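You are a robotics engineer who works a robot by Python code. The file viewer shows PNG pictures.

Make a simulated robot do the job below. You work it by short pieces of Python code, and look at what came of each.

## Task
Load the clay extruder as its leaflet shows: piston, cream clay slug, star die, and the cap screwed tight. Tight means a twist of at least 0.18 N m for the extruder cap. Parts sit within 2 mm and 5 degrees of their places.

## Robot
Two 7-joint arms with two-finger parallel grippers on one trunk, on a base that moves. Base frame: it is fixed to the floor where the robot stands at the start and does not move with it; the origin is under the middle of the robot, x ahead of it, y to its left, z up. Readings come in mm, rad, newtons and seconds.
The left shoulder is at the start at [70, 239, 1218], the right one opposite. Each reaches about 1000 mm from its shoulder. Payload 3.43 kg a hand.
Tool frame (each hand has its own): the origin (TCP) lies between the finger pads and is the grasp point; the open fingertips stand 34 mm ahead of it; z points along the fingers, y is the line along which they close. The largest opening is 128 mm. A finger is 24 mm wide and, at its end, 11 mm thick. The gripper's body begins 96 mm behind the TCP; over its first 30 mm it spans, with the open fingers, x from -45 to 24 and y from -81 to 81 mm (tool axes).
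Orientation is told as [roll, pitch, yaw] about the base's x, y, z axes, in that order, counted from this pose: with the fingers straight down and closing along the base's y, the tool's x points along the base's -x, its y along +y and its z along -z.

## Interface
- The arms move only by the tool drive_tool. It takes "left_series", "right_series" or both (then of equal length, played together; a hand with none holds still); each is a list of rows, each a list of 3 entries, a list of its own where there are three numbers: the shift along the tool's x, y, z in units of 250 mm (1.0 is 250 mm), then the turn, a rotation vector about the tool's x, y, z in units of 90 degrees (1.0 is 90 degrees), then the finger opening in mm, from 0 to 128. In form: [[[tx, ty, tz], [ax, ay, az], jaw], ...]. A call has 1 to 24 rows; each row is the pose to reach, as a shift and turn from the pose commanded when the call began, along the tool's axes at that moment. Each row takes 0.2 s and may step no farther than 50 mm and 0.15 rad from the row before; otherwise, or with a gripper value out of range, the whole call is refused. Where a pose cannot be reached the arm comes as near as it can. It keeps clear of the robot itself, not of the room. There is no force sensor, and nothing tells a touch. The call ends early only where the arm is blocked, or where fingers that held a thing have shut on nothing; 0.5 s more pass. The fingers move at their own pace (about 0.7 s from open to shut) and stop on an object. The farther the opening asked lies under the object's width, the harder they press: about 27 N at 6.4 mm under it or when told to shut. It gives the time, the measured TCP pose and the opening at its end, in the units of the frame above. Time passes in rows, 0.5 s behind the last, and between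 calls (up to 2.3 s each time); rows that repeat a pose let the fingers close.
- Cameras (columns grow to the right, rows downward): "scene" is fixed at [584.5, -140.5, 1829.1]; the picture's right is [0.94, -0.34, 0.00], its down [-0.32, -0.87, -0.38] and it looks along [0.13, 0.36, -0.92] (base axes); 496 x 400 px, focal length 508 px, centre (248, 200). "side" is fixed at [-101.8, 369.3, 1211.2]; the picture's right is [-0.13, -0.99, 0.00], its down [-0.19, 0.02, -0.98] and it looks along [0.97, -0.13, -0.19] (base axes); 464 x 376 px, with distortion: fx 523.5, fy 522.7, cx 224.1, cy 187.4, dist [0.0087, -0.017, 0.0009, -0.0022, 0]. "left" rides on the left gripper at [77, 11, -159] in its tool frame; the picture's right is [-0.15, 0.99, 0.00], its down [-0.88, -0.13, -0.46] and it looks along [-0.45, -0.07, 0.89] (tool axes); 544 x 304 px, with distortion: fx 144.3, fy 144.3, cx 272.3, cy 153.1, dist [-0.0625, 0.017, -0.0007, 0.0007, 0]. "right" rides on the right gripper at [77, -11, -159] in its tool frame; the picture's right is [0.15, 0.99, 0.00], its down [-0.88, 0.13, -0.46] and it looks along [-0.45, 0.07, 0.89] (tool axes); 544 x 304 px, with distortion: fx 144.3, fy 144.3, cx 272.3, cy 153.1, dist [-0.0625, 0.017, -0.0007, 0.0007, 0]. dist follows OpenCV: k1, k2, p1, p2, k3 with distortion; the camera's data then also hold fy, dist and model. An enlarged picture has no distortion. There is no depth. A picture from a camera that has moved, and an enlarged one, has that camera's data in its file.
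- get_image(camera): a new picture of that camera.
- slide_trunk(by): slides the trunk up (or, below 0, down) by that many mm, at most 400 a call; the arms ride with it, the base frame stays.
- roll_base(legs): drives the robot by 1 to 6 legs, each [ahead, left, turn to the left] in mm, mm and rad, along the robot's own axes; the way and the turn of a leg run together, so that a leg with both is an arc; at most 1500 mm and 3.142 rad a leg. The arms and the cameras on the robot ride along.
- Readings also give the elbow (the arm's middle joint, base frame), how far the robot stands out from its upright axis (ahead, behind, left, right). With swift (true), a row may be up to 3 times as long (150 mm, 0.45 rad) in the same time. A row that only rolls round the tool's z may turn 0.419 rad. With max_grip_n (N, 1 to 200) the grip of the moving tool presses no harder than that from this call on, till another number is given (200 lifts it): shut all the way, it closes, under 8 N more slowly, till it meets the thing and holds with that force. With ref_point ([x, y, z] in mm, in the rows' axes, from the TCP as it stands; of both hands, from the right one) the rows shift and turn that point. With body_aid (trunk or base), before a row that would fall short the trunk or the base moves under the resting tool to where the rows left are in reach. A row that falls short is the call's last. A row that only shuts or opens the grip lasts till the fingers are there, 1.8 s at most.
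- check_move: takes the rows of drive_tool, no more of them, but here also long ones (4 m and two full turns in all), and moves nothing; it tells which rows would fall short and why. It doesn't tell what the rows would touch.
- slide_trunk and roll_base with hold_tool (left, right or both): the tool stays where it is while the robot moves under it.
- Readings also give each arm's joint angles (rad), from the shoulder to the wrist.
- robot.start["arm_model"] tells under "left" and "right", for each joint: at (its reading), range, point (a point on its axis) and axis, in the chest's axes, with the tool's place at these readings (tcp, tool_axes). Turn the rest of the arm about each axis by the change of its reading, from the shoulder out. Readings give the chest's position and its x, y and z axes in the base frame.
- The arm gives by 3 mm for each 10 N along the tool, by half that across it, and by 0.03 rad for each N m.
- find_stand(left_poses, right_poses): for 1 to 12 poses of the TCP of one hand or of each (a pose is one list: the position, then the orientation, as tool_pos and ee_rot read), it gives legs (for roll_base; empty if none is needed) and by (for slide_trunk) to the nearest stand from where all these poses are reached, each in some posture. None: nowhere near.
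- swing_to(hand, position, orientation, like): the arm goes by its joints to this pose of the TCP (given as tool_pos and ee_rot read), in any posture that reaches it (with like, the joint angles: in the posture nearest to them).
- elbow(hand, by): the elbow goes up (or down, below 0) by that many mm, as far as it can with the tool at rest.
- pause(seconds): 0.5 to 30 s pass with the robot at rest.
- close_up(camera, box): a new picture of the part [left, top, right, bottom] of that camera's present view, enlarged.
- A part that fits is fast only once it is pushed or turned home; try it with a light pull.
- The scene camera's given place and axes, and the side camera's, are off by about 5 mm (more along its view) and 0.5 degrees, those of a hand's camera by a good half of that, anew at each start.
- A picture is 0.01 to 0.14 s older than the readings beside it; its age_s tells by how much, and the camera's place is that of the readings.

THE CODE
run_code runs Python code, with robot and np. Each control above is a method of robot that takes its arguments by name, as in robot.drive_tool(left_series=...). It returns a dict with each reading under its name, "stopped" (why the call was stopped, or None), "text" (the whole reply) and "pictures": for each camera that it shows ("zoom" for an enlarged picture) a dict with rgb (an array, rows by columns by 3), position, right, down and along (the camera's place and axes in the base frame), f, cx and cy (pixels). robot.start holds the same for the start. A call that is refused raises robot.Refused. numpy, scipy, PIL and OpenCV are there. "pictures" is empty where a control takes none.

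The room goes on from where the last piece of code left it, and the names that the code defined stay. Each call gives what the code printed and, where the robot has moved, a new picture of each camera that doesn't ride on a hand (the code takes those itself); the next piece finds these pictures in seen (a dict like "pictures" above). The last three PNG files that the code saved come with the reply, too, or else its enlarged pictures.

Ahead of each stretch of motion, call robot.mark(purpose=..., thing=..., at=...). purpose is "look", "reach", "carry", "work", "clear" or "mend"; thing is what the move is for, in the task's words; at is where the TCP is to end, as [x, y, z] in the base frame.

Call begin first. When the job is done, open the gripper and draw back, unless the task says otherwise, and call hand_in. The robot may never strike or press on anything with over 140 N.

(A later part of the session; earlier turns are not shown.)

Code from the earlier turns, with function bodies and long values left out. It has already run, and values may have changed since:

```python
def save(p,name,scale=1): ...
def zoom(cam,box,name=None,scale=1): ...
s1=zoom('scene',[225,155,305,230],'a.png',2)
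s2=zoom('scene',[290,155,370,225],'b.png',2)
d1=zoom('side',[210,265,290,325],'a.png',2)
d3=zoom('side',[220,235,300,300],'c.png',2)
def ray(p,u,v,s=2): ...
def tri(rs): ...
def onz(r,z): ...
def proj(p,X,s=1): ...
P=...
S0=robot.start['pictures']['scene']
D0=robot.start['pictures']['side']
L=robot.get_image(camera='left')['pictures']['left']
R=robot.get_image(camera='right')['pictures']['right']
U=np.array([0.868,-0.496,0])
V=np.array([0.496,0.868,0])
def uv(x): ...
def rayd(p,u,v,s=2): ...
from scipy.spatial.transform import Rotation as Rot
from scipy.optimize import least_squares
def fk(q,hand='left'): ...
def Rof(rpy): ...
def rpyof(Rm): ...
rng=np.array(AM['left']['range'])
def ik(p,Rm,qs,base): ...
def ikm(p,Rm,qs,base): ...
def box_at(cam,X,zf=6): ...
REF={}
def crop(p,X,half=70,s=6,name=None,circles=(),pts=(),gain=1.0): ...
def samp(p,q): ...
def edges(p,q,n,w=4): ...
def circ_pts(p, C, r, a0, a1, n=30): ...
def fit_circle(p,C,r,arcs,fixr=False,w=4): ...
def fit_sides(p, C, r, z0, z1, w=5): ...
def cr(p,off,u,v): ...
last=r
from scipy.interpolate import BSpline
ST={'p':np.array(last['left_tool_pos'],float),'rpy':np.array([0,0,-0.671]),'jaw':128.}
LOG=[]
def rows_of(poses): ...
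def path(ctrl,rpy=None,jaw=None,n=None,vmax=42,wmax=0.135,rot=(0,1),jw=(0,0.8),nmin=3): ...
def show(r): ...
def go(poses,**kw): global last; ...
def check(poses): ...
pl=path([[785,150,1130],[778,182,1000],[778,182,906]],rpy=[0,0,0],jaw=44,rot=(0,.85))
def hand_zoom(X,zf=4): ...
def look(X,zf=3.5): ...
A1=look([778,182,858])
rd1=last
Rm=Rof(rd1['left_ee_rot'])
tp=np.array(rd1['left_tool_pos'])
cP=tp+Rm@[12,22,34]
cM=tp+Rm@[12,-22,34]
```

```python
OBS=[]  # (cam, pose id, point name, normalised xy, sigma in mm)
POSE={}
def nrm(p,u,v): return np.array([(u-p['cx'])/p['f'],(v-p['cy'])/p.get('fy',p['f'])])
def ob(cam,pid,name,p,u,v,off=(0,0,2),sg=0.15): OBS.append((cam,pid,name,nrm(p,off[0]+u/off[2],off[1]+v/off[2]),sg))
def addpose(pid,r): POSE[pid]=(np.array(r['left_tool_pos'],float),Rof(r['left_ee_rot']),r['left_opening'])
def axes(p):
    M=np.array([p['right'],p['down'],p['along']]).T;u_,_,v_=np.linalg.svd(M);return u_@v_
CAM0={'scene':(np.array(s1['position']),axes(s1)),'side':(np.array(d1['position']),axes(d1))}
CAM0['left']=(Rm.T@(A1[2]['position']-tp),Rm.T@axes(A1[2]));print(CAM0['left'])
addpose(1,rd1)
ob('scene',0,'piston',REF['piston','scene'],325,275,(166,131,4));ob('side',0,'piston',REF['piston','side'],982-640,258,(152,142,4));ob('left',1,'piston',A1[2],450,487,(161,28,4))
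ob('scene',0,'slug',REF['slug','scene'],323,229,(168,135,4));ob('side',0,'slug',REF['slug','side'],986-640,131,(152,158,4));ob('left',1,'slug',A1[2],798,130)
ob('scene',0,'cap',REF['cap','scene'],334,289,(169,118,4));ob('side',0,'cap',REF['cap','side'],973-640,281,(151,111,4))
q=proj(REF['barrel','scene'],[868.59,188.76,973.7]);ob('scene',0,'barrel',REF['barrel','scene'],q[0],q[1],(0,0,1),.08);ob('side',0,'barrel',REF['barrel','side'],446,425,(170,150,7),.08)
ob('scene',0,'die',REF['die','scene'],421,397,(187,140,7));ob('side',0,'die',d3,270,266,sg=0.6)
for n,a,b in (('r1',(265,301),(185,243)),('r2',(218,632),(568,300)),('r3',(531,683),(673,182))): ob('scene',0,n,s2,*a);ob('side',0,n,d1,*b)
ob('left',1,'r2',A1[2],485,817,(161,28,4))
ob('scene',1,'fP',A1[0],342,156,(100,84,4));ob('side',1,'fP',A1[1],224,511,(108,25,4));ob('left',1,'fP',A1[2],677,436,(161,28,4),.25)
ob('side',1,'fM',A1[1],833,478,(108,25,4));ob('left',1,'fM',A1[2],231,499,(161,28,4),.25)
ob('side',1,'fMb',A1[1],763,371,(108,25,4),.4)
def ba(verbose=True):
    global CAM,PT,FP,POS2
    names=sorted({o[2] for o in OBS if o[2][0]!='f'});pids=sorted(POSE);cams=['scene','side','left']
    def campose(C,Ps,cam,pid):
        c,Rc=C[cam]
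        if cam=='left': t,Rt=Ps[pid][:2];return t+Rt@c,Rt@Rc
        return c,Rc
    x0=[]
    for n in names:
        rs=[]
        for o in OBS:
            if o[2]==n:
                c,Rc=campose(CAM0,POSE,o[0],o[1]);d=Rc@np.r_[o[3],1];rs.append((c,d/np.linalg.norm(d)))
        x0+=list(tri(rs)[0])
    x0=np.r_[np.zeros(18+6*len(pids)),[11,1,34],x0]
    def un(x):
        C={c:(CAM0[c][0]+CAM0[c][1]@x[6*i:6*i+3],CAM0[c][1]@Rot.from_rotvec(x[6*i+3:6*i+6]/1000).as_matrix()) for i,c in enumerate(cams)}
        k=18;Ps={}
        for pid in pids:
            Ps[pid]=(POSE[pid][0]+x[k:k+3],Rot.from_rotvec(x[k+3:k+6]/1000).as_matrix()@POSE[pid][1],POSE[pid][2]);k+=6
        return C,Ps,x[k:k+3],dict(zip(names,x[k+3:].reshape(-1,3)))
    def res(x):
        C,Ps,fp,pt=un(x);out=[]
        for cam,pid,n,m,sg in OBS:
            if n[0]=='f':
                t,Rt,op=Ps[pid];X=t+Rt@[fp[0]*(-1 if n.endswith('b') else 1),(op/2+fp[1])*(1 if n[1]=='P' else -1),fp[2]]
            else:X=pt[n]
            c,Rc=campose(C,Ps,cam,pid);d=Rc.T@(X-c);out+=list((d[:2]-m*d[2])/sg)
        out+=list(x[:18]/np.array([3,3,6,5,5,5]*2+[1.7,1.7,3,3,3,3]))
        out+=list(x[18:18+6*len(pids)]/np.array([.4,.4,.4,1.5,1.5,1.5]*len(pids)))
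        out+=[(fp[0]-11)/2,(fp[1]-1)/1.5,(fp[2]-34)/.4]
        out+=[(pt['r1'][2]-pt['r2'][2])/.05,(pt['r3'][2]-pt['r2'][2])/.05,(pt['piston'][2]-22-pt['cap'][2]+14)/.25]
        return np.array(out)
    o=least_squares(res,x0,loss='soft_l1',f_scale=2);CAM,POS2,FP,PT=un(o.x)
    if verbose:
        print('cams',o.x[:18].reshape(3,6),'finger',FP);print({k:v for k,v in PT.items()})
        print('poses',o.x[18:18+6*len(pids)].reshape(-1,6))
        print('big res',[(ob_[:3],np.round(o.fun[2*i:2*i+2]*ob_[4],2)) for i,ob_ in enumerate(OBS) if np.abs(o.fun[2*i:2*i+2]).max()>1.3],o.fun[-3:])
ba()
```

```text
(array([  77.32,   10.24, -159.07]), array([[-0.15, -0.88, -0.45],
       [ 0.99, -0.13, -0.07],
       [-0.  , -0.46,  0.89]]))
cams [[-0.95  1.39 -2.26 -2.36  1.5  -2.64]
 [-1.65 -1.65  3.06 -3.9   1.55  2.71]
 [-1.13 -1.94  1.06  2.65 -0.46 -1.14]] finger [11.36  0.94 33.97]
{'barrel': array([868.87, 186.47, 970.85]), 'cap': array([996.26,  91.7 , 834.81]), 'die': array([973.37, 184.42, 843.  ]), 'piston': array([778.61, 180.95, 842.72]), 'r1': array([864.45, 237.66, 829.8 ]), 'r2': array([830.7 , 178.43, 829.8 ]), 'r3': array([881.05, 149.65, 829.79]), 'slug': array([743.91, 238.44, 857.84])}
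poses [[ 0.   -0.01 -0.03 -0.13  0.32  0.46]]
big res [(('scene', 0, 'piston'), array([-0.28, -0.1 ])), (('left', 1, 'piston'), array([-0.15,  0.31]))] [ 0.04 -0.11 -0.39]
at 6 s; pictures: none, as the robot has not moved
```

```python
ST['p']=np.array([776.7,183.4,908.]);ST['rpy']=np.array([-0.001,0.005,0])
robot.mark(purpose='reach',thing='piston',at=[778.6,181,866.7])
pl=path([[778.6,181,890],[778.6,181,866.7]],rpy=[0,0,0],jaw=32,n=4)
go(pl+[pl[-1],(pl[-1][0],pl[-1][1],0)],max_grip_n=15)
def fix(p,cam,r=None):
    p=dict(p);c,Rc=CAM[cam]
    if cam=='left':
        r=r or last;t=np.array(r['left_tool_pos']);Rt=Rof(r['left_ee_rot']);c=t+Rt@c;Rc=Rt@Rc
    p['position']=c;p['right'],p['down'],p['along']=Rc.T;return p
def look(X,zf=4.5):
    return fix(zoom('scene',box_at('scene',X)),'scene'),fix(zoom('side',box_at('side',X)),'side'),fix(hand_zoom(X,zf),'left')
def corners(r=None):
    r=r or last;t=np.array(r['left_tool_pos']);Rt=Rof(r['left_ee_rot']);h=r['left_opening']/2+FP[1]
    return [t+Rt@[FP[0],h,FP[2]],t+Rt@[FP[0],-h,FP[2]]]
A2=look([778.6,181,838]);rd2=last
for p,n in zip(A2,'abc'):print(crop(p,[778.6,181,835],100,4,n+'.png',pts=corners(),circles=[(PT['piston'],8.7)],gain=1.6)[1])
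```

```text
t 8.4 stopped None | pos [777.8, 180.2, 865.8] rot [0.001, -0.001, 0.0] open 19.2 
   cmd [778.6 181.  866.7] [0.0, 0.0, 0.0] q [0.272, 1.759, -0.817, 2.3, 1.33, -1.049, 1.367] elbow uv [ 368.68  732.27 1280.5 ] chest [212.8, -18.7, 1217.9]
(np.int64(145), np.int64(92), 4)
(np.int64(134), np.int64(95), 4)
(np.int64(175), np.int64(54), 4)
at 8 s; pictures: scene, side, a.png, b.png, c.png
```

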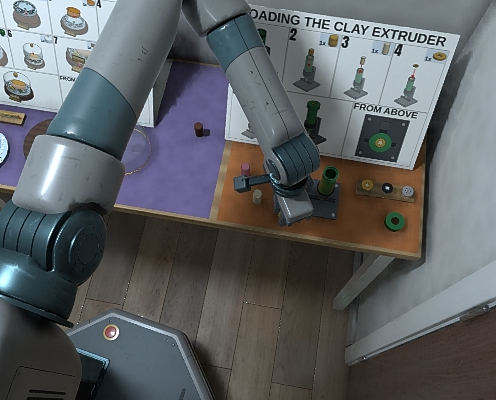

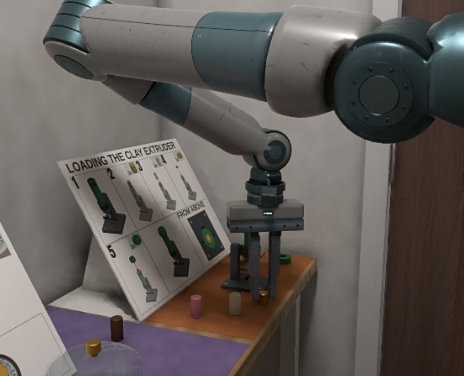

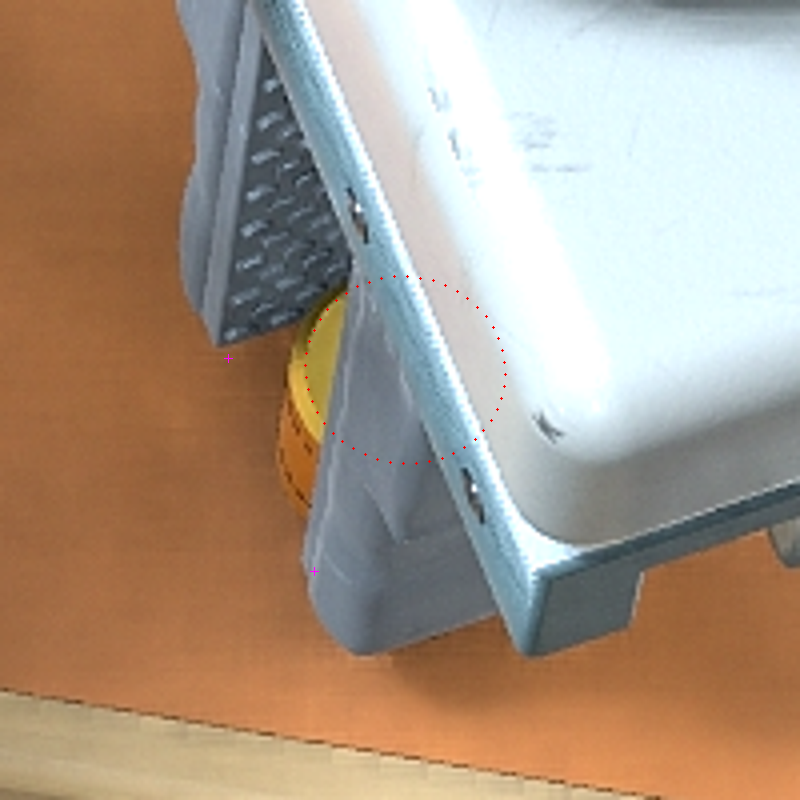

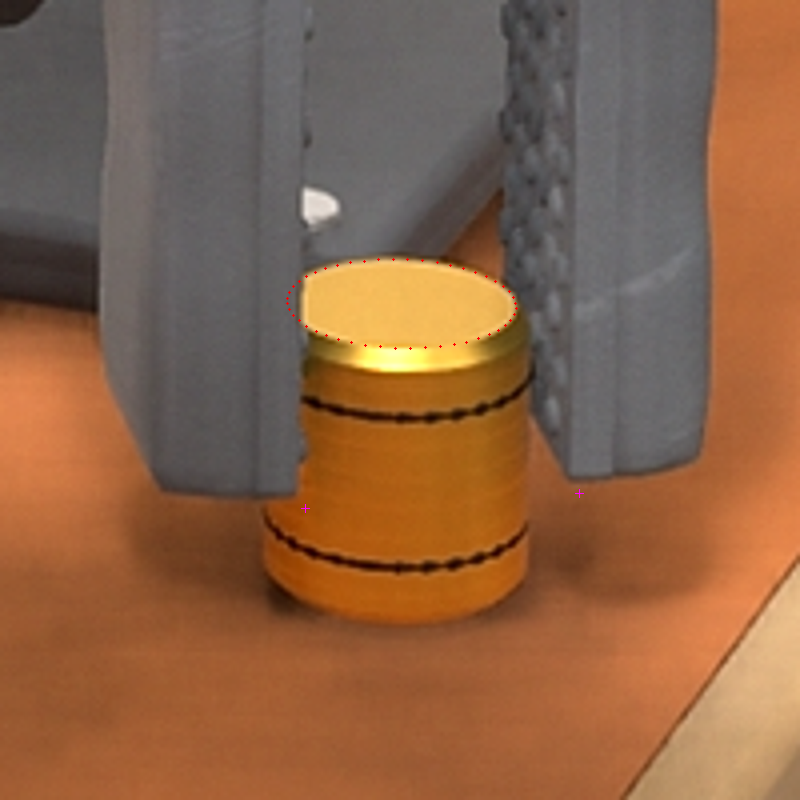

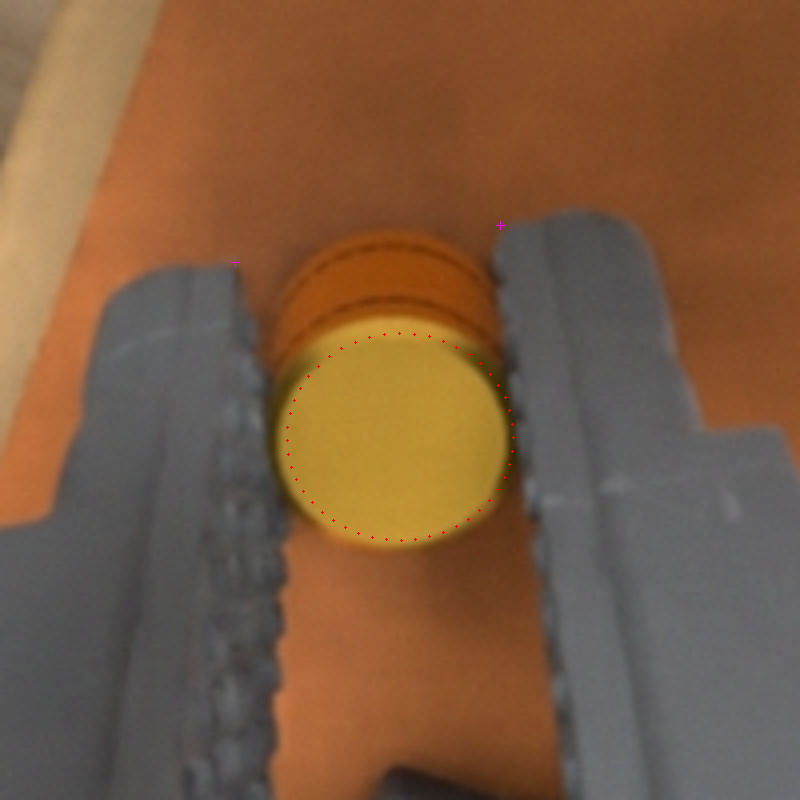

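```python
addpose(2,rd2)
ob('scene',2,'fP',A2[0],219,347,(145,92,4));ob('side',2,'fP',A2[1],296,497,(134,95,4));ob('side',2,'fM',A2[1],570,479,(134,95,4))
ob('left',2,'fP',A2[2],499,225,(175,54,4),.2);ob('left',2,'fM',A2[2],236,262,(175,54,4),.2)
ob('left',2,'piston2',A2[2],394,440,(175,54,4));ob('side',2,'piston2',A2[1],400,303,(134,95,4))
B=PT['barrel'].copy()
pl=path([[778.6,181,950],[778.6,181,1055],[B[0],B[1],1062],[B[0],B[1],1022]],vmax=36)
print(np.array([p[0] for p in pl]))
assert all(p[0][2]>1021.9 for p in pl if p[0][0]>820)
robot.mark(purpose='carry',thing='piston',at=[float(B[0]),float(B[1]),1022])
go(pl)
A3=look(B+[0,0,10]);rd3=last
pc=ST['p']+[0,0,-24]
for p,n in zip(A3,'abc'):print(crop(p,B+[0,0,10],100,5,n+'.png',pts=corners(),circles=[(pc,8.7),(B,14.5,(0,0,255))],gain=1.6)[1])
```

```text
[[ 778.6   181.    872.93]
 [ 778.62  181.    891.48]
 [ 778.92  181.02  921.95]
 [ 780.27  181.1   955.81]
 [ 784.32  181.35  989.43]
 [ 795.08  182.   1021.41]
 [ 818.56  183.42 1045.19]
 [ 847.96  185.2  1051.24]
 [ 865.18  186.24 1038.93]
 [ 868.68  186.45 1026.35]
 [ 868.87  186.47 1022.  ]]
t 10.9 stopped stopped in row 10 (left hand): the held thing left the tool; the commanded pose is now the measured one | pos [861.5, 185.3, 1034.9] rot [0.004, -0.004, -0.001] open 0.1 
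   cmd [ 868.87  186.47 1022.  ] [0.0, 0.0, 0.0] q [0.312, 1.885, -0.424, 2.077, 1.782, -1.346, 1.042] elbow uv [ 349.36  723.76 1341.8 ] chest [212.8, -18.8, 1217.9]
clock: 10.9
left_tool_pos: [861.5, 185.3, 1034.9]
left_ee_rot: [0.004, -0.004, -0.001]
left_opening: 0.1
left_joint angles: [0.312, 1.885, -0.424, 2.077, 1.782, -1.346, 1.042]
left_elbow: [662.6, 455.2, 1341.8]
right_tool_pos: [600.3, -454.3, 1205.6]
right_ee_rot: [0.0, 0.001, -0.671]
right_opening: 128.2
right_joint angles: [1.993, 0.463, -1.571, 1.655, -1.176, 1.723, -1.92]
right_elbow: [302.2, -599.1, 1380.4]
left joints allow a turn about the tool's z of: [4.014, -2.618]
trunk travel left (down, up): [-698.0, 242.0]
robot x, y, heading: [211.5, -16.0, -0.674]
stands out: [629.0, 299.0, 732.0, 467.0]
chest position: [212.8, -18.8, 1217.9]
chest axes: [[0.7829, -0.6222, -0.0031], [0.6222, 0.7829, -0.0014], [0.0033, -0.0009, 1.0]]
stopped in row 10 (left hand): the held thing left the tool; the commanded pose is now the measured one
(np.int64(145), np.int64(89), 5)
(np.int64(134), np.int64(83), 5)
(np.int64(177), np.int64(64), 5)
at 11 s; pictures: scene, side, a.png, b.png, c.png
```

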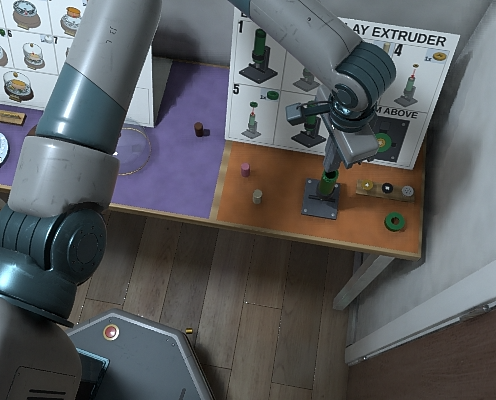

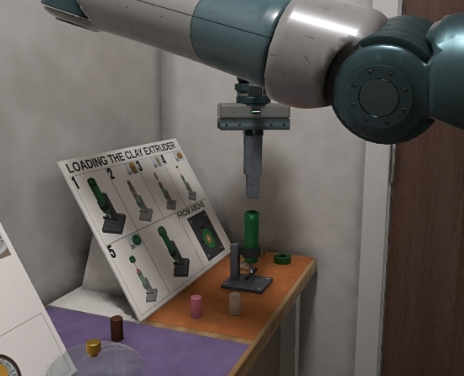

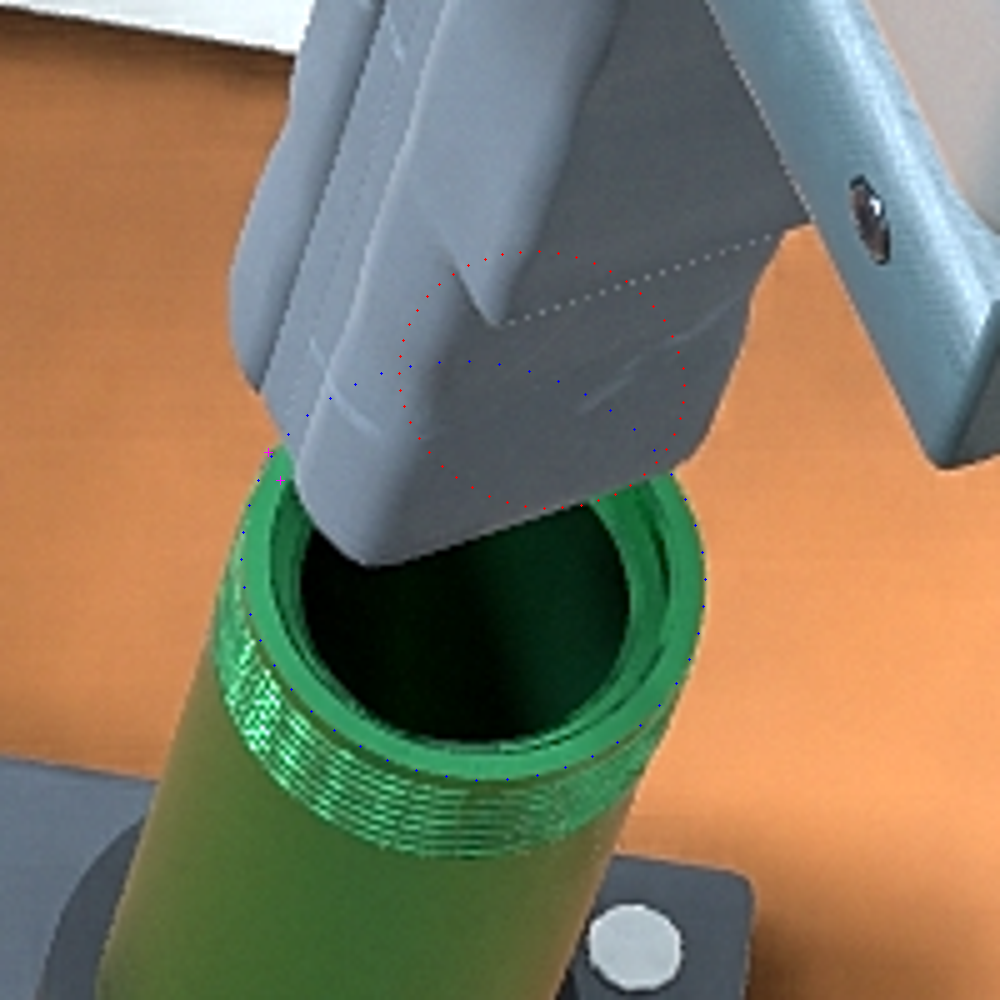

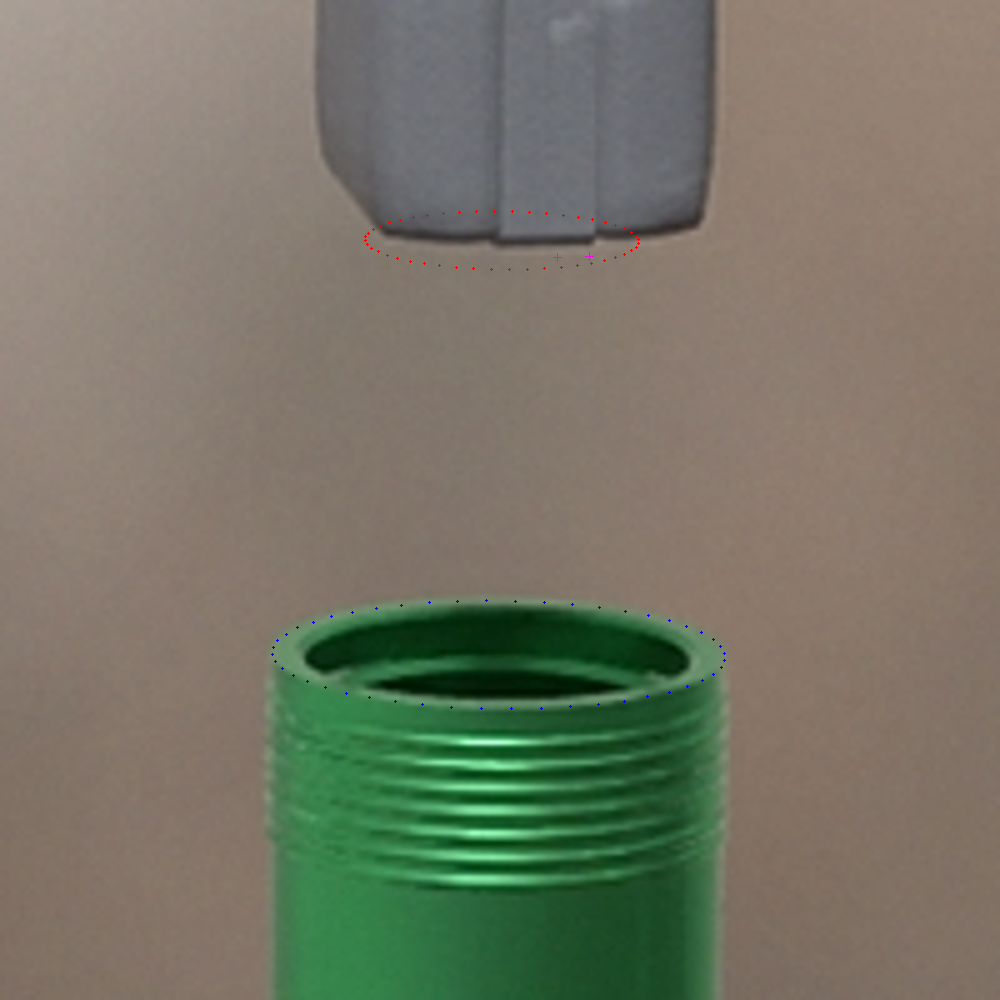

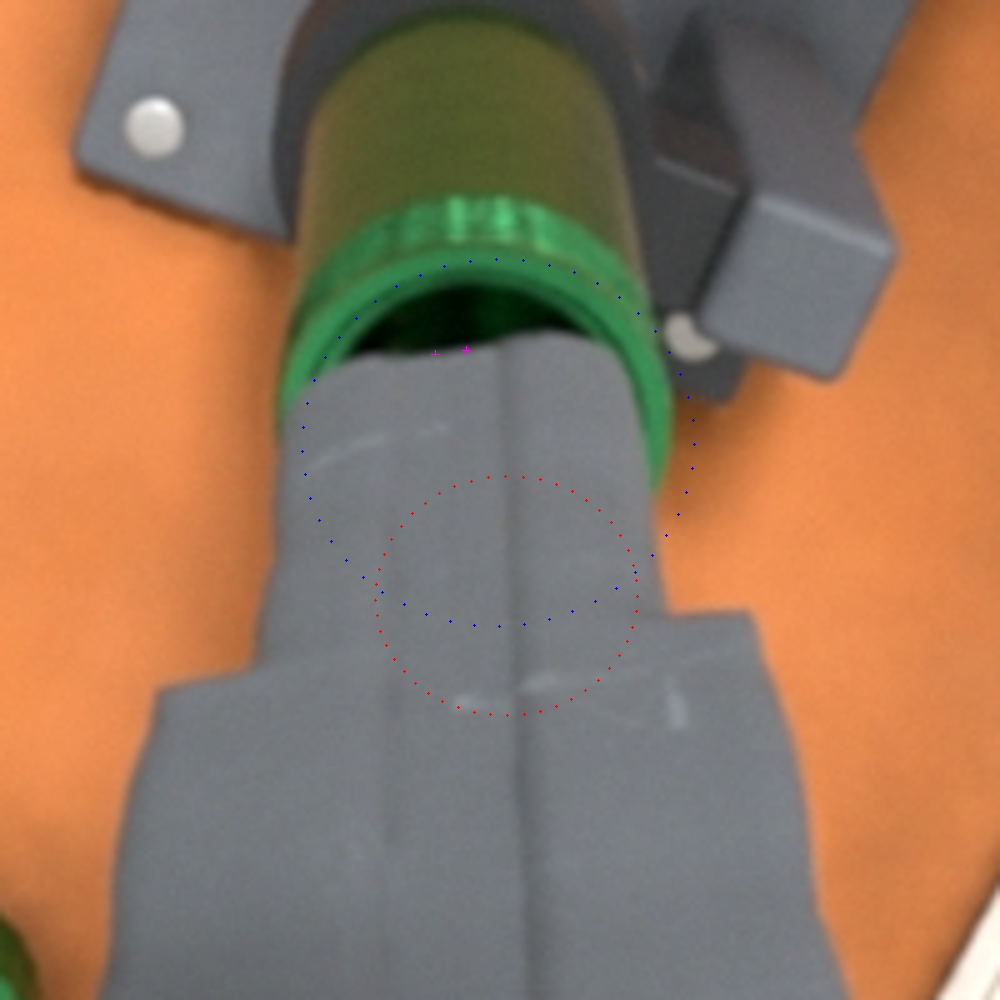

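```python
F1=fix(zoom('scene',[147,297,230,364],'a.png',2),'scene')
T1=fix(zoom('scene',[215,140,435,265],'b.png',2),'scene')
h=robot.get_image(camera='left');save(h['pictures']['left'],'c.png',2);print(h['text'])
```

```text
taken
at 12 s; pictures: a.png, b.png, c.png
```

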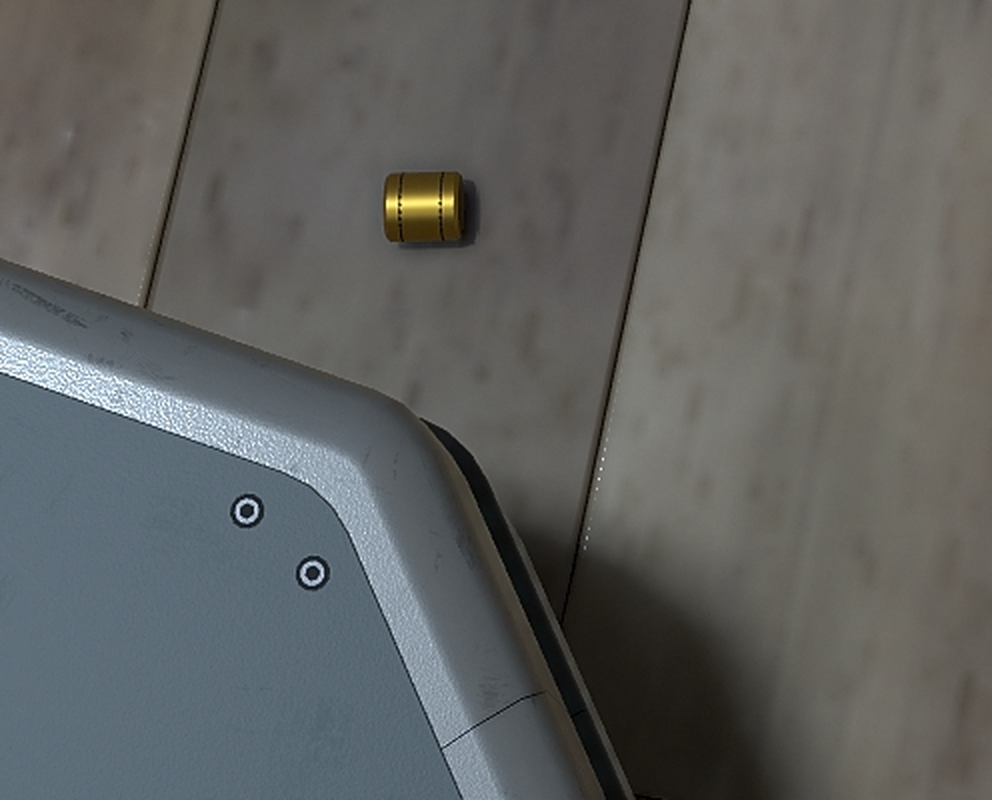

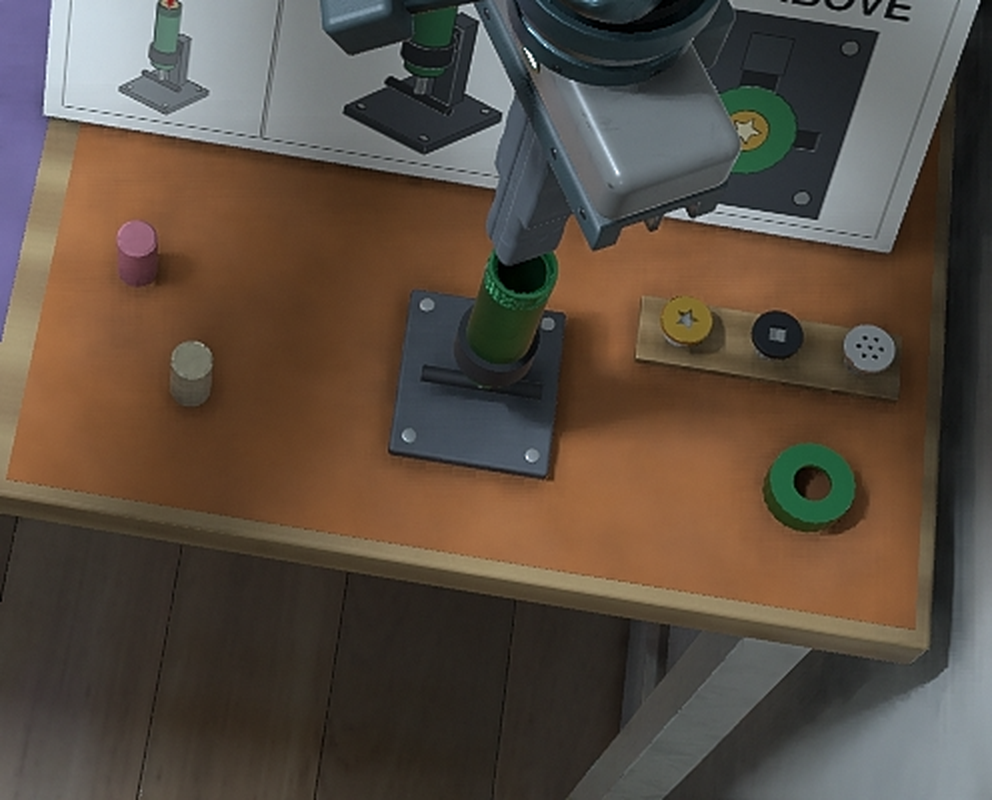

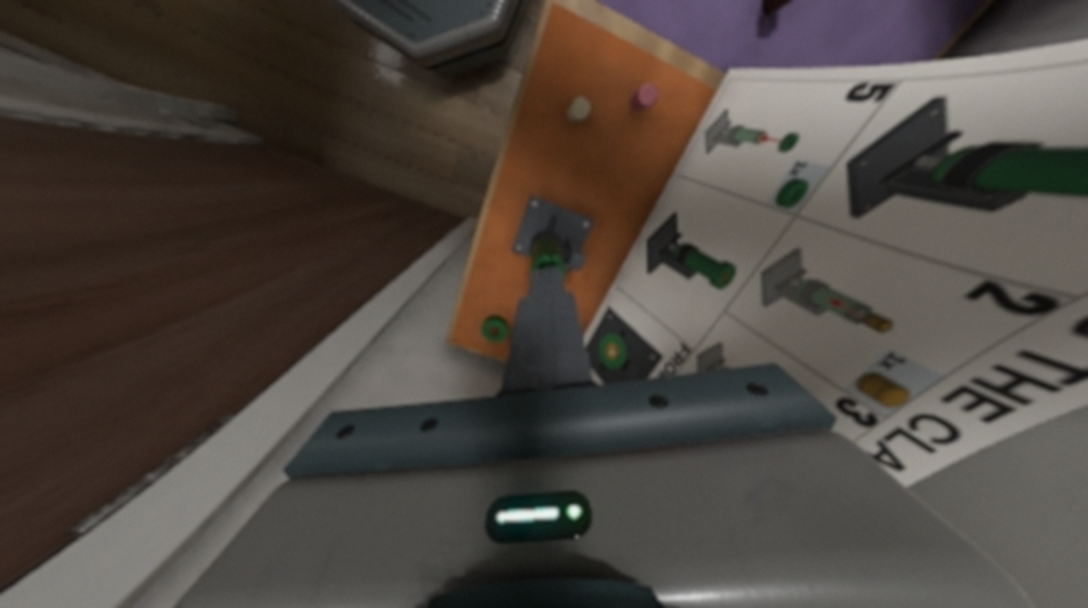

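```python
F2=fix(zoom('scene',[147,297,230,364]),'scene')
print('diff',np.abs(F2['rgb'][80:130,185:240].astype(float)-F1['rgb'][80:130,185:240]).mean())
pf=onz(ray(F2,423,206),10);print('piston',pf,uv(pf))
def torob(x,b=None):
    b=b if b is not None else last['robot x, y, heading'];return Rot.from_euler('z',-b[2]).apply(np.array(x)-[b[0],b[1],0])
print(torob(pf))
print(crop(F2,pf,35,12,'a.png',gain=1.8)[1])
Sx=fix(robot.get_image(camera='scene')['pictures']['scene'],'scene')
for u,v in ((112,308),(187,333),(213,398),(72,330)):
    print([torob(onz(ray(Sx,u,v,1),z)) for z in (100,200,300)])
R2=robot.get_image(camera='right')['pictures']['right'];save(R2,'b.png',2)
z=zoom('right',[0,0,220,123],'c.png',2)
print('base corners at start',tri([ray(S0,131,362,1),rayd(R,688,38)]),tri([rayd(L,500,72),rayd(R,692,35)]),tri([rayd(L,466,132),rayd(R,620,97)]),tri([rayd(L,405,142),rayd(R,553,90)]))
```

```text
diff 0.8441212121212122
piston [471.75 223.09  10.  ] [298.83 427.63  10.  ]
[ 54.12 349.23  10.  ]
(np.int64(176), np.int64(68), 12)
[array([-163.64,  281.14,  100.  ]), array([-132.87,  272.59,  200.  ]), array([-102.09,  264.04,  300.  ])]
[array([106.93, 286.04, 100.  ]), array([122.07, 277.21, 200.  ]), array([137.2 , 268.38, 300.  ])]
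[array([258.69, 124.88, 100.  ]), array([265.06, 125.36, 200.  ]), array([271.43, 125.84, 300.  ])]
[array([-259.25,  171.58,  100.  ]), array([-222.96,  169.36,  200.  ]), array([-186.66,  167.14,  300.  ])]
base corners at start (array([ 470.54,  -61.97, 1248.52]), [np.float64(13.710084500324124), np.float64(13.710084500324127)]) (array([106.59, 273.51, 268.1 ]), [np.float64(11.519516730008997), np.float64(11.519516730008935)]) (array([260.81, 111.53, 190.33]), [np.float64(5.231362715241304), np.float64(5.231362715241293)]) (array([ 264.9 , -119.39,  189.48]), [np.float64(15.790169429069467), np.float64(15.79016942906962)])
at 12 s; pictures: a.png, b.png, c.png
```

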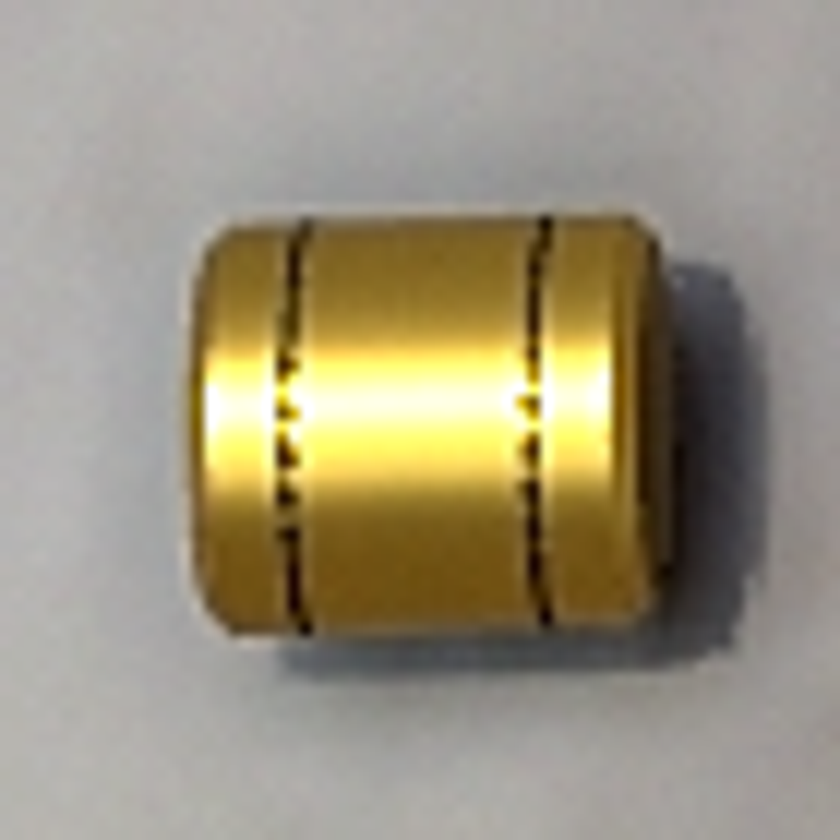

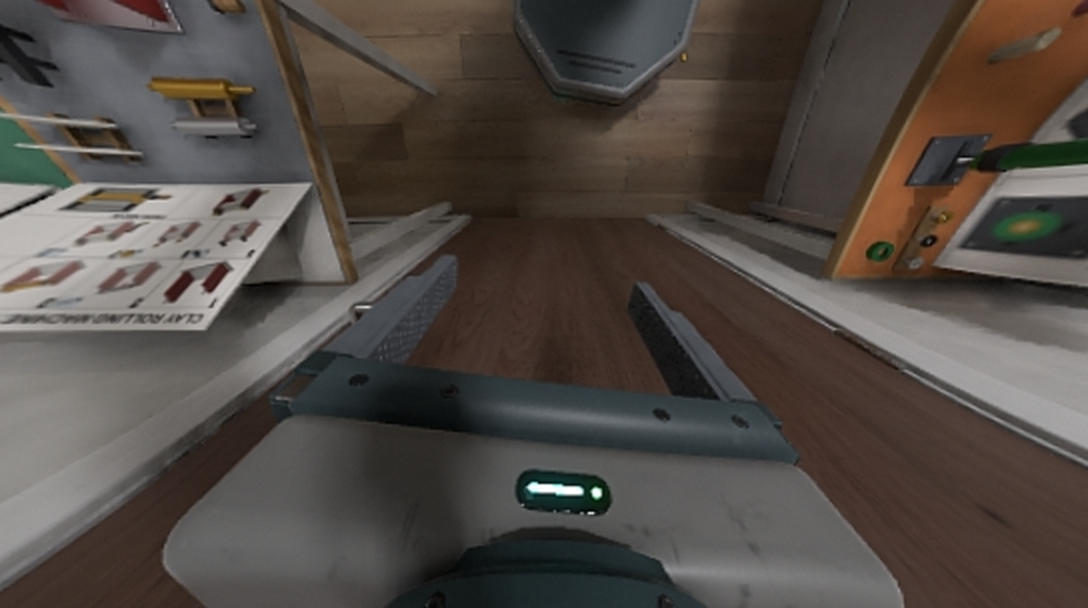

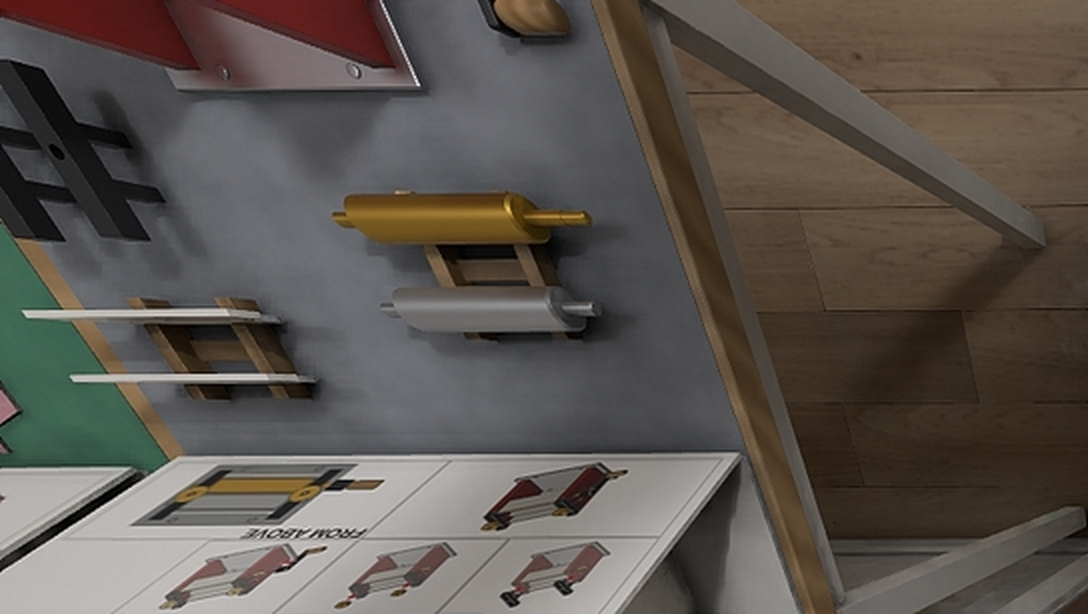

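```python
a=onz(cr(F2,(176,68,12),305,427),10);b=onz(cr(F2,(176,68,12),545,421),10);print('axis',np.degrees(np.arctan2(*(b-a)[1::-1])),(a+b)/2)
print('tri',tri([ray(F2,423,206),rayd(R2,684,57)]))
for n,(u,v) in {'domeL':(93,150),'domeF':(122,175),'domeR':(151,150),'wood':(42,180),'brown':(199,135)}.items(): print(n,uv(onz(ray(fix(S0,'scene'),u,v,1),821)))
print('dome knob',uv(tri([ray(S0,116,132,1),rayd(D0,93,343,1)])[0]))
def jac(q):
    p,Rm_,_=fk(q);J=np.zeros((6,7))
    for i in range(7):
        d=q.copy();d[i]+=1e-5;p2,R2_,_=fk(d);J[:3,i]=(p2-p)/1e-2;J[3:,i]=Rot.from_matrix(R2_@Rm_.T).as_rotvec()/1e-5
    return p,Rm_,J
def chest(base):
    Rb=Rot.from_euler('z',base[2]).as_matrix();return np.array([base[0],base[1],base[3]])+Rb@[8,0,-2],Rb
def follow(q,poses,base):
    c,Rb=chest(base);out=[];q=np.array(q,float)
    for p,rpy,_ in poses:
        pc=Rb.T@(p-c);Rc=Rb.T@(Rof(rpy) if np.ndim(rpy)==1 else rpy)
        for it in range(12):
            a,b,J=jac(q);e=np.r_[(pc-a)/1000,Rot.from_matrix(Rc@b.T).as_rotvec()]
            if np.linalg.norm(e)<2e-4:break
            dq=J.T@np.linalg.solve(J@J.T+1e-5*np.eye(6),e);q=np.clip(q+dq*min(1,0.06/np.abs(dq).max()),rng[:,0],rng[:,1])
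        out.append(q.copy())
    return np.array(out)
keep=dict(ST)
ST.update(p=np.array([808.3,-21.9,1229.]),rpy=np.array([0,0,-0.671]),jaw=128)
pl=path([[785,150,1130],[778,182,1000],[778,182,906]],rpy=[0,0,0],jaw=44,rot=(0,.85));base0=[211.5,-16,-0.672,1218]
Q=follow([-0.276,2.313,0.499,1.963,2.274,-1.412,0.628],pl,base0);c,Rb=chest(base0);print(Q[-1],uv(c+Rb@fk(Q[-1])[2][3]),rd1['left_joint angles'],uv(np.array(rd1['left_elbow'])))
ST.update(p=np.array([778.6,181,866.7]),rpy=np.zeros(3));pl=path([[778.6,181,950],[778.6,181,1055],[861.5,185.3,1035]])
Q=follow(rd2['left_joint angles'],pl,base0);print(Q[-1],uv(c+Rb@fk(Q[-1])[2][3]),rd3['left_joint angles'],uv(np.array(rd3['left_elbow'])))
ST.update(keep)
```

```text
axis -18.377981107743132 [471.65 222.92  10.  ]
tri (array([476.19, 223.27,   6.97]), [np.float64(4.626187582088873), np.float64(4.626187582088946)])
domeL [145.45 631.37 821.  ]
domeF [225.62 582.89 821.  ]
domeR [273.16 653.88 821.  ]
wood [ 57.05 540.98 821.  ]
brown [370.93 709.98 821.  ]
dome knob [216.45 643.74 905.09]
[ 0.32  1.83 -0.8   2.33  1.44 -1.07  1.32] [ 357.79  731.18 1308.03] [0.316, 1.84, -0.784, 2.328, 1.449, -1.065, 1.314] [ 352.23  730.01 1310.3 ]
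[ 0.32  1.88 -0.44  2.08  1.79 -1.35  1.04] [ 353.72  723.89 1338.4 ] [0.312, 1.885, -0.424, 2.077, 1.782, -1.346, 1.042] [ 349.36  723.76 1341.8 ]
at 12 s; pictures: none, as the robot has not moved
```

```python
from scipy.spatial.transform import Slerp
def W(u,v,z): return u*U+v*V+np.array([0,0,z])
BOXES={'table':([-200,505,730],[880,900,825]),'dome':([140,580,820],[290,720,910]),'wood':([-60,535,820],[120,680,870]),'slugs':([480,560,820],[540,650,862]),
 'leafA':([-200,700,820],[880,900,900]),'leafB':([-200,750,820],[880,900,1000]),'leafC':([-200,805,820],[880,900,1090]),
 'back':([-900,905,0],[900,1000,2500]),'side':([890,-900,0],[1000,1000,2500]),'leg':([-150,535,0],[-100,585,800])}
def dbox(x,b): return np.linalg.norm(np.maximum(0,np.maximum(np.array(b[0])-x,x-np.array(b[1]))),axis=-1)
def clear(q,base):
    c,Rb=chest(base);t,Rt,pts=fk(q);pts=[c+Rb@p for p in pts];t=c+Rb@t;Rt=Rb@Rt
    s=np.linspace(0,1,12)[:,None];caps=[('up',pts[1],pts[3],70),('fore',pts[3],pts[5],58),('wr',pts[5],t-126*Rt[:,2],48),('body',t+Rt@[-10,-65,-115],t+Rt@[-10,65,-115],40),('cam',t+Rt@[40,11,-170],t+Rt@[85,11,-170],28)]
    best=(1e9,)
    for n,a,b,r in caps:
        X=a+(b-a)*s;Y=np.c_[X@U,X@V,X[:,2]]
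        for k,bx in BOXES.items():
            d=dbox(Y,bx).min()-r
            if d<best[0]:best=(round(d),n,k)
        Z=(X-[base[0],base[1],0])@Rb
        dh=np.maximum(np.maximum(abs(Z[:,0])-290,abs(Z[:,1])-290),(abs(Z[:,0])+abs(Z[:,1])-410)/1.414);d=np.hypot(np.maximum(dh,0),np.maximum(Z[:,2]-260,0)).min()-r
        if d<best[0]:best=(round(d),n,'base')
    return best
def curve(ctrl,N,ease=True):
    Pn=np.array(ctrl,float);k=min(3,len(Pn)-1);kn=np.r_[[0]*k,np.linspace(0,1,len(Pn)-k+1),[1]*k];Q=BSpline(kn,Pn,k)(np.linspace(0,1,400))
    s=np.r_[0,np.cumsum(np.linalg.norm(np.diff(Q,axis=0),axis=1))];s=s/s[-1] if s[-1]>1e-9 else np.linspace(0,1,400)
    tt=np.linspace(0,1,1001);ta=min(.25,2/N);td=min(.35,3/N);cs=np.cumsum(np.minimum(1,np.minimum(tt/ta,(1-tt)/td)));cs/=cs[-1]
    e=np.interp(np.arange(1,N+1)/N,tt,cs)
    return np.stack([np.interp(e,s,Q[:,i]) for i in range(3)],1),e
def pathR(p0,Ra,ctrl,Rb_,j0=0,j1=0,n=None,vmax=46,wmax=.14,rot=(0,1),jw=(0,.8),nmin=3):
    sl=Slerp([0,1],Rot.from_matrix([Ra,Rb_]));ang=Rot.from_matrix(Ra.T@Rb_).magnitude()
    for N in ([n] if n else range(nmin,80)):
        ps,e=curve([p0]+list(ctrl),N);fr=np.clip((e-rot[0])/(rot[1]-rot[0]),0,1);fj=np.clip((e-jw[0])/(jw[1]-jw[0]),0,1)
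        if np.linalg.norm(np.diff(np.vstack([p0,ps]),axis=0),axis=1).max()<=vmax and np.diff(np.r_[0,fr]).max()*ang<=wmax:break
    Rs=sl(fr).as_matrix();return [(ps[i],Rs[i],j0+(j1-j0)*fj[i]) for i in range(N)]
def sim(q,pl,base,tag=''):
    Q=follow(q,pl,base);c,Rb=chest(base)
    err=max(np.linalg.norm(c+Rb@fk(k)[0]-p[0]) for k,p in zip(Q,pl));m=np.minimum(Q-rng[:,0],rng[:,1]-Q)
    print('  ',tag,len(pl),'q',Q[-1],'err %.1f'%err,'margin %.2f j%d'%(m.min(),m.min(0).argmin()+1),min(clear(k,base) for k in Q),'elbow',uv(c+Rb@fk(Q[-1])[2][3]).round())
    return Q[-1]
def tcp(q,base):
    c,Rb=chest(base);t,Rt,_=fk(q);return c+Rb@t,Rb@Rt
def Rlevel(yaw,camdown=True):
    z=np.array([np.cos(yaw),np.sin(yaw),0]);x=np.array([0,0,-1. if camdown else 1.]);return np.array([x,np.cross(z,x),z]).T
qn=np.array(rd3['left_joint angles']);PF=np.array([472,223,10.]);YF=np.radians(-18.4)
for u0,v0,h in ((20,-60,-0.67),(60,-60,-0.6),(80,-100,-0.55),(0,0,-0.67),(100,-40,-0.67)):
    b=W(u0,v0,0);base=[b[0],b[1],h,1218];print(u0,v0,h,'piston in robot',torob(PF,base).round())
    p,Rt=tcp(qn,base)
    sh=chest(base)[0]+chest(base)[1]@[65.6,238.4,0];dh=np.linalg.norm((sh-PF)[:2]);zs=272+np.sqrt(735**2-dh**2);dz=1218-zs;print('   trunk down',round(dz))
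    q=sim(qn,pathR(p,Rt,[W(400,330,950),W(340,340,650),[PF[0],PF[1],90+dz]],Rof([0,0,YF])),base,'down')
    b2=base[:3]+[1218-dz];p,Rt=tcp(q,b2);q=sim(q,pathR(p,Rt,[[PF[0],PF[1],36]],Rt),b2,'pick')
    print('    slide',min(clear(q,base[:3]+[z]) for z in np.linspace(1218-dz,1218,8)))
    p,Rt=tcp(q,base)
    for yaw in (35,50):
        Rl=Rlevel(np.radians(yaw));e=B-25*Rl[:,2]+[0,0,30]
        sim(q,pathR(p,Rt,[W(480,330,520),W(620,330,850),W(620,400,1040),e+[0,0,30],e],Rl,rot=(0,.75)),base,'up%d'%yaw)
```

```text
20 -60 -0.67 piston in robot [203. 524.  10.]
   trunk down 281
   down 19 q [ 0.03  0.9  -1.22  1.11  0.89 -0.39  0.84] err 0.1 margin 0.13 j4 (-18, 'fore', 'table') elbow [196. 474. 926.]
   pick 3 q [ 0.1   0.73 -1.33  0.77  1.3  -0.27  0.45] err 0.0 margin 0.74 j4 (31, 'up', 'table') elbow [211. 418. 598.]
    slide (17, 'up', 'table')
   up35 24 q [ 0.16  1.02 -0.29  1.87 -0.55 -1.69  1.5 ] err 2.5 margin 0.00 j6 (12, 'fore', 'table') elbow [250. 512. 994.]
   up50 24 q [ 0.31  0.73 -0.13  1.7  -0.84 -1.73  1.26] err 13.7 margin 0.00 j6 (13, 'fore', 'table') elbow [299. 424. 920.]
60 -60 -0.6 piston in robot [199. 506.  10.]
   trunk down 273
   down 19 q [ 0.01  0.87 -1.21  1.12  0.81 -0.41  0.84] err 0.1 margin 0.08 j4 (-20, 'fore', 'table') elbow [194. 476. 917.]
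   pick 3 q [ 0.1   0.7  -1.35  0.77  1.2  -0.27  0.49] err 0.0 margin 0.74 j4 (29, 'up', 'table') elbow [217. 421. 600.]
    slide (14, 'up', 'table')
   up35 24 q [ 0.16  0.98 -0.31  1.95 -0.59 -1.7   1.45] err 0.6 margin 0.00 j6 (9, 'fore', 'table') elbow [252. 515. 979.]
   up50 24 q [ 0.3   0.69 -0.16  1.78 -0.87 -1.74  1.21] err 5.5 margin 0.00 j6 (11, 'fore', 'table') elbow [304. 428. 907.]
80 -100 -0.55 piston in robot [203. 534.  10.]
   trunk down 286
   down 19 q [ 0.06  0.92 -1.28  1.11  0.93 -0.37  0.72] err 0.1 margin 0.12 j4 (-5, 'fore', 'table') elbow [198. 456. 933.]
   pick 3 q [ 0.12  0.75 -1.39  0.77  1.38 -0.25  0.29] err 0.1 margin 0.74 j4 (43, 'up', 'table') elbow [218. 403. 599.]
    slide (32, 'up', 'table')
   up35 24 q [ 0.18  1.04 -0.36  1.92 -0.54 -1.64  1.52] err 0.1 margin 0.03 j6 (27, 'fore', 'table') elbow [ 243.  498. 1000.]
   up50 24 q [ 0.3   0.75 -0.21  1.76 -0.8  -1.71  1.27] err 6.1 margin 0.00 j6 (28, 'fore', 'table') elbow [297. 419. 923.]
0 0 -0.67 piston in robot [231. 468.  10.]
   trunk down 266
   down 19 q [-0.06  0.76 -0.93  1.12  0.75 -0.57  0.78] err 0.1 margin 0.10 j4 (-43, 'fore', 'table') elbow [151. 498. 888.]
   pick 3 q [ 0.03  0.61 -0.99  0.77  0.96 -0.43  0.51] err 0.0 margin 0.74 j4 (19, 'up', 'table') elbow [173. 441. 585.]
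    slide (-6, 'up', 'table')
   up35 24 q [ 0.27  0.87 -0.33  1.88 -0.68 -1.73  1.36] err 0.5 margin 0.00 j6 (-17, 'up', 'table') elbow [261. 525. 951.]
   up50 24 q [ 0.39  0.61 -0.18  1.69 -0.96 -1.76  1.19] err 3.8 margin 0.00 j6 (-17, 'up', 'table') elbow [308. 437. 901.]
100 -40 -0.67 piston in robot [127. 492.  10.]
   trunk down 258
   down 20 q [ 0.01  0.87 -1.44  1.13  0.42 -0.29  1.43] err 10.0 margin 0.00 j4 (-28, 'fore', 'table') elbow [264. 486. 916.]
   pick 3 q [ 0.1   0.69 -1.65  0.77  0.61 -0.09  1.38] err 0.0 margin 0.74 j4 (13, 'up', 'table') elbow [280. 425. 610.]
    slide (10, 'up', 'table')
   up35 24 q [-0.13  0.93 -0.02  2.12 -0.67 -1.72  1.38] err 6.6 margin 0.00 j6 (-6, 'fore', 'table') elbow [259. 523. 957.]
   up50 24 q [ 0.1   0.66  0.03  1.97 -0.92 -1.76  1.14] err 35.1 margin 0.00 j6 (-4, 'fore', 'table') elbow [314. 437. 885.]
at 12 s; pictures: none, as the robot has not moved
```

```python
import time
def onu(r,u):
    o,d=r;return o+d*(u-o@U)/(d@U)
print('other table far corner',uv(onu(rayd(R2,357,281),878)),'own table far corner',uv(onu(rayd(R2,828,276),878)))
zt=uv(onu(rayd(R2,357,281),878))[2]
for n,(u,v) in {'edge':(275,0),'frame':(183,33),'frame2':(75,30)}.items():print(n,uv(onz(rayd(R2,u,v),zt)))
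t0=time.time()
for u0,v0,h in ((-40,-120,-0.6),(0,-150,-0.5),(60,-170,-0.3),(-80,-100,-0.7),(-60,-160,-0.5)):
    b=W(u0,v0,0);base=[b[0],b[1],h,1218];c,Rb=chest(base)
    print(u0,v0,h,'piston in robot',torob(PF,base).round(),'r elbow',uv(c+Rb@[428,-402,0])[:2].round(),'r hand',uv(c+Rb@[570,-100,0])[:2].round())
    p,Rt=tcp(qn,base)
    sh=c+Rb@[65.6,238.4,0];dh=np.linalg.norm((sh-PF)[:2]);zs=272+np.sqrt(735**2-dh**2);dz=1218-zs;print('   trunk down',round(dz),'hand',uv(p).round())
    q=sim(qn,pathR(p,Rt,[W(470,250,900),W(380,270,600),[PF[0],PF[1],90+dz]],Rof([0,0,YF])),base,'down')
    print('    slide',min(clear(q,base[:3]+[z]) for z in np.linspace(1218-dz,1218,8)))
print(time.time()-t0)
```

```text
other table far corner [ 878.   -470.07  844.1 ] own table far corner [878.   492.07 825.17]
edge [ 466.01 -463.07  844.1 ]
frame [ 501.65 -605.89  844.1 ]
frame2 [ 509.64 -738.73  844.1 ]
-40 -120 -0.6 piston in robot [294. 573.  10.] r elbow [ 362. -556.] r hand [ 528. -266.]
   trunk down 330 hand [ 390.  410. 1037.]
   down 18 q [-1.15  1.94  0.28  1.77 -0.1  -0.31  2.31] err 500.0 margin 0.00 j1 (39, 'body', 'table') elbow [ 247.  493. 1256.]
    slide (-16, 'fore', 'table')
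0 -150 -0.5 piston in robot [310. 572.  10.] r elbow [ 443. -543.] r hand [ 580. -239.]
   trunk down 335 hand [ 375.  421. 1037.]
   down 18 q [-1.15  1.98  0.27  1.75 -0.05 -0.29  2.19] err 491.6 margin 0.00 j1 (39, 'body', 'slugs') elbow [ 236.  483. 1261.]
    slide (-28, 'body', 'table')
60 -170 -0.3 piston in robot [363. 531.  10.] r elbow [ 573. -467.] r hand [ 646. -142.]
   trunk down 337 hand [ 314.  464. 1037.]
   down 19 q [-1.15  2.14  0.24  1.75 -0.01 -0.33  2.11] err 486.4 margin 0.00 j1 (27, 'body', 'slugs') elbow [ 228.  476. 1286.]
    slide (-40, 'body', 'table')
-80 -100 -0.7 piston in robot [278. 587.  10.] r elbow [ 277. -574.] r hand [ 470. -302.]
   trunk down 332 hand [ 400.  385. 1037.]
   down 18 q [-0.13  0.84 -0.54  1.09  1.01 -0.74  0.32] err 0.1 margin 0.32 j6 (20, 'fore', 'table') elbow [ 83. 426. 918.]
    slide (9, 'up', 'table')
-60 -160 -0.5 piston in robot [370. 581.  10.] r elbow [ 384. -553.] r hand [ 520. -249.]
   trunk down 367 hand [ 315.  411. 1037.]
   down 18 q [-1.15  2.05  0.28  1.65  0.39 -0.19  1.83] err 449.7 margin 0.00 j1 (45, 'body', 'slugs') elbow [ 203.  459. 1273.]
    slide (-28, 'body', 'table')
1.5025873184204102
at 12 s; pictures: none, as the robot has not moved
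```

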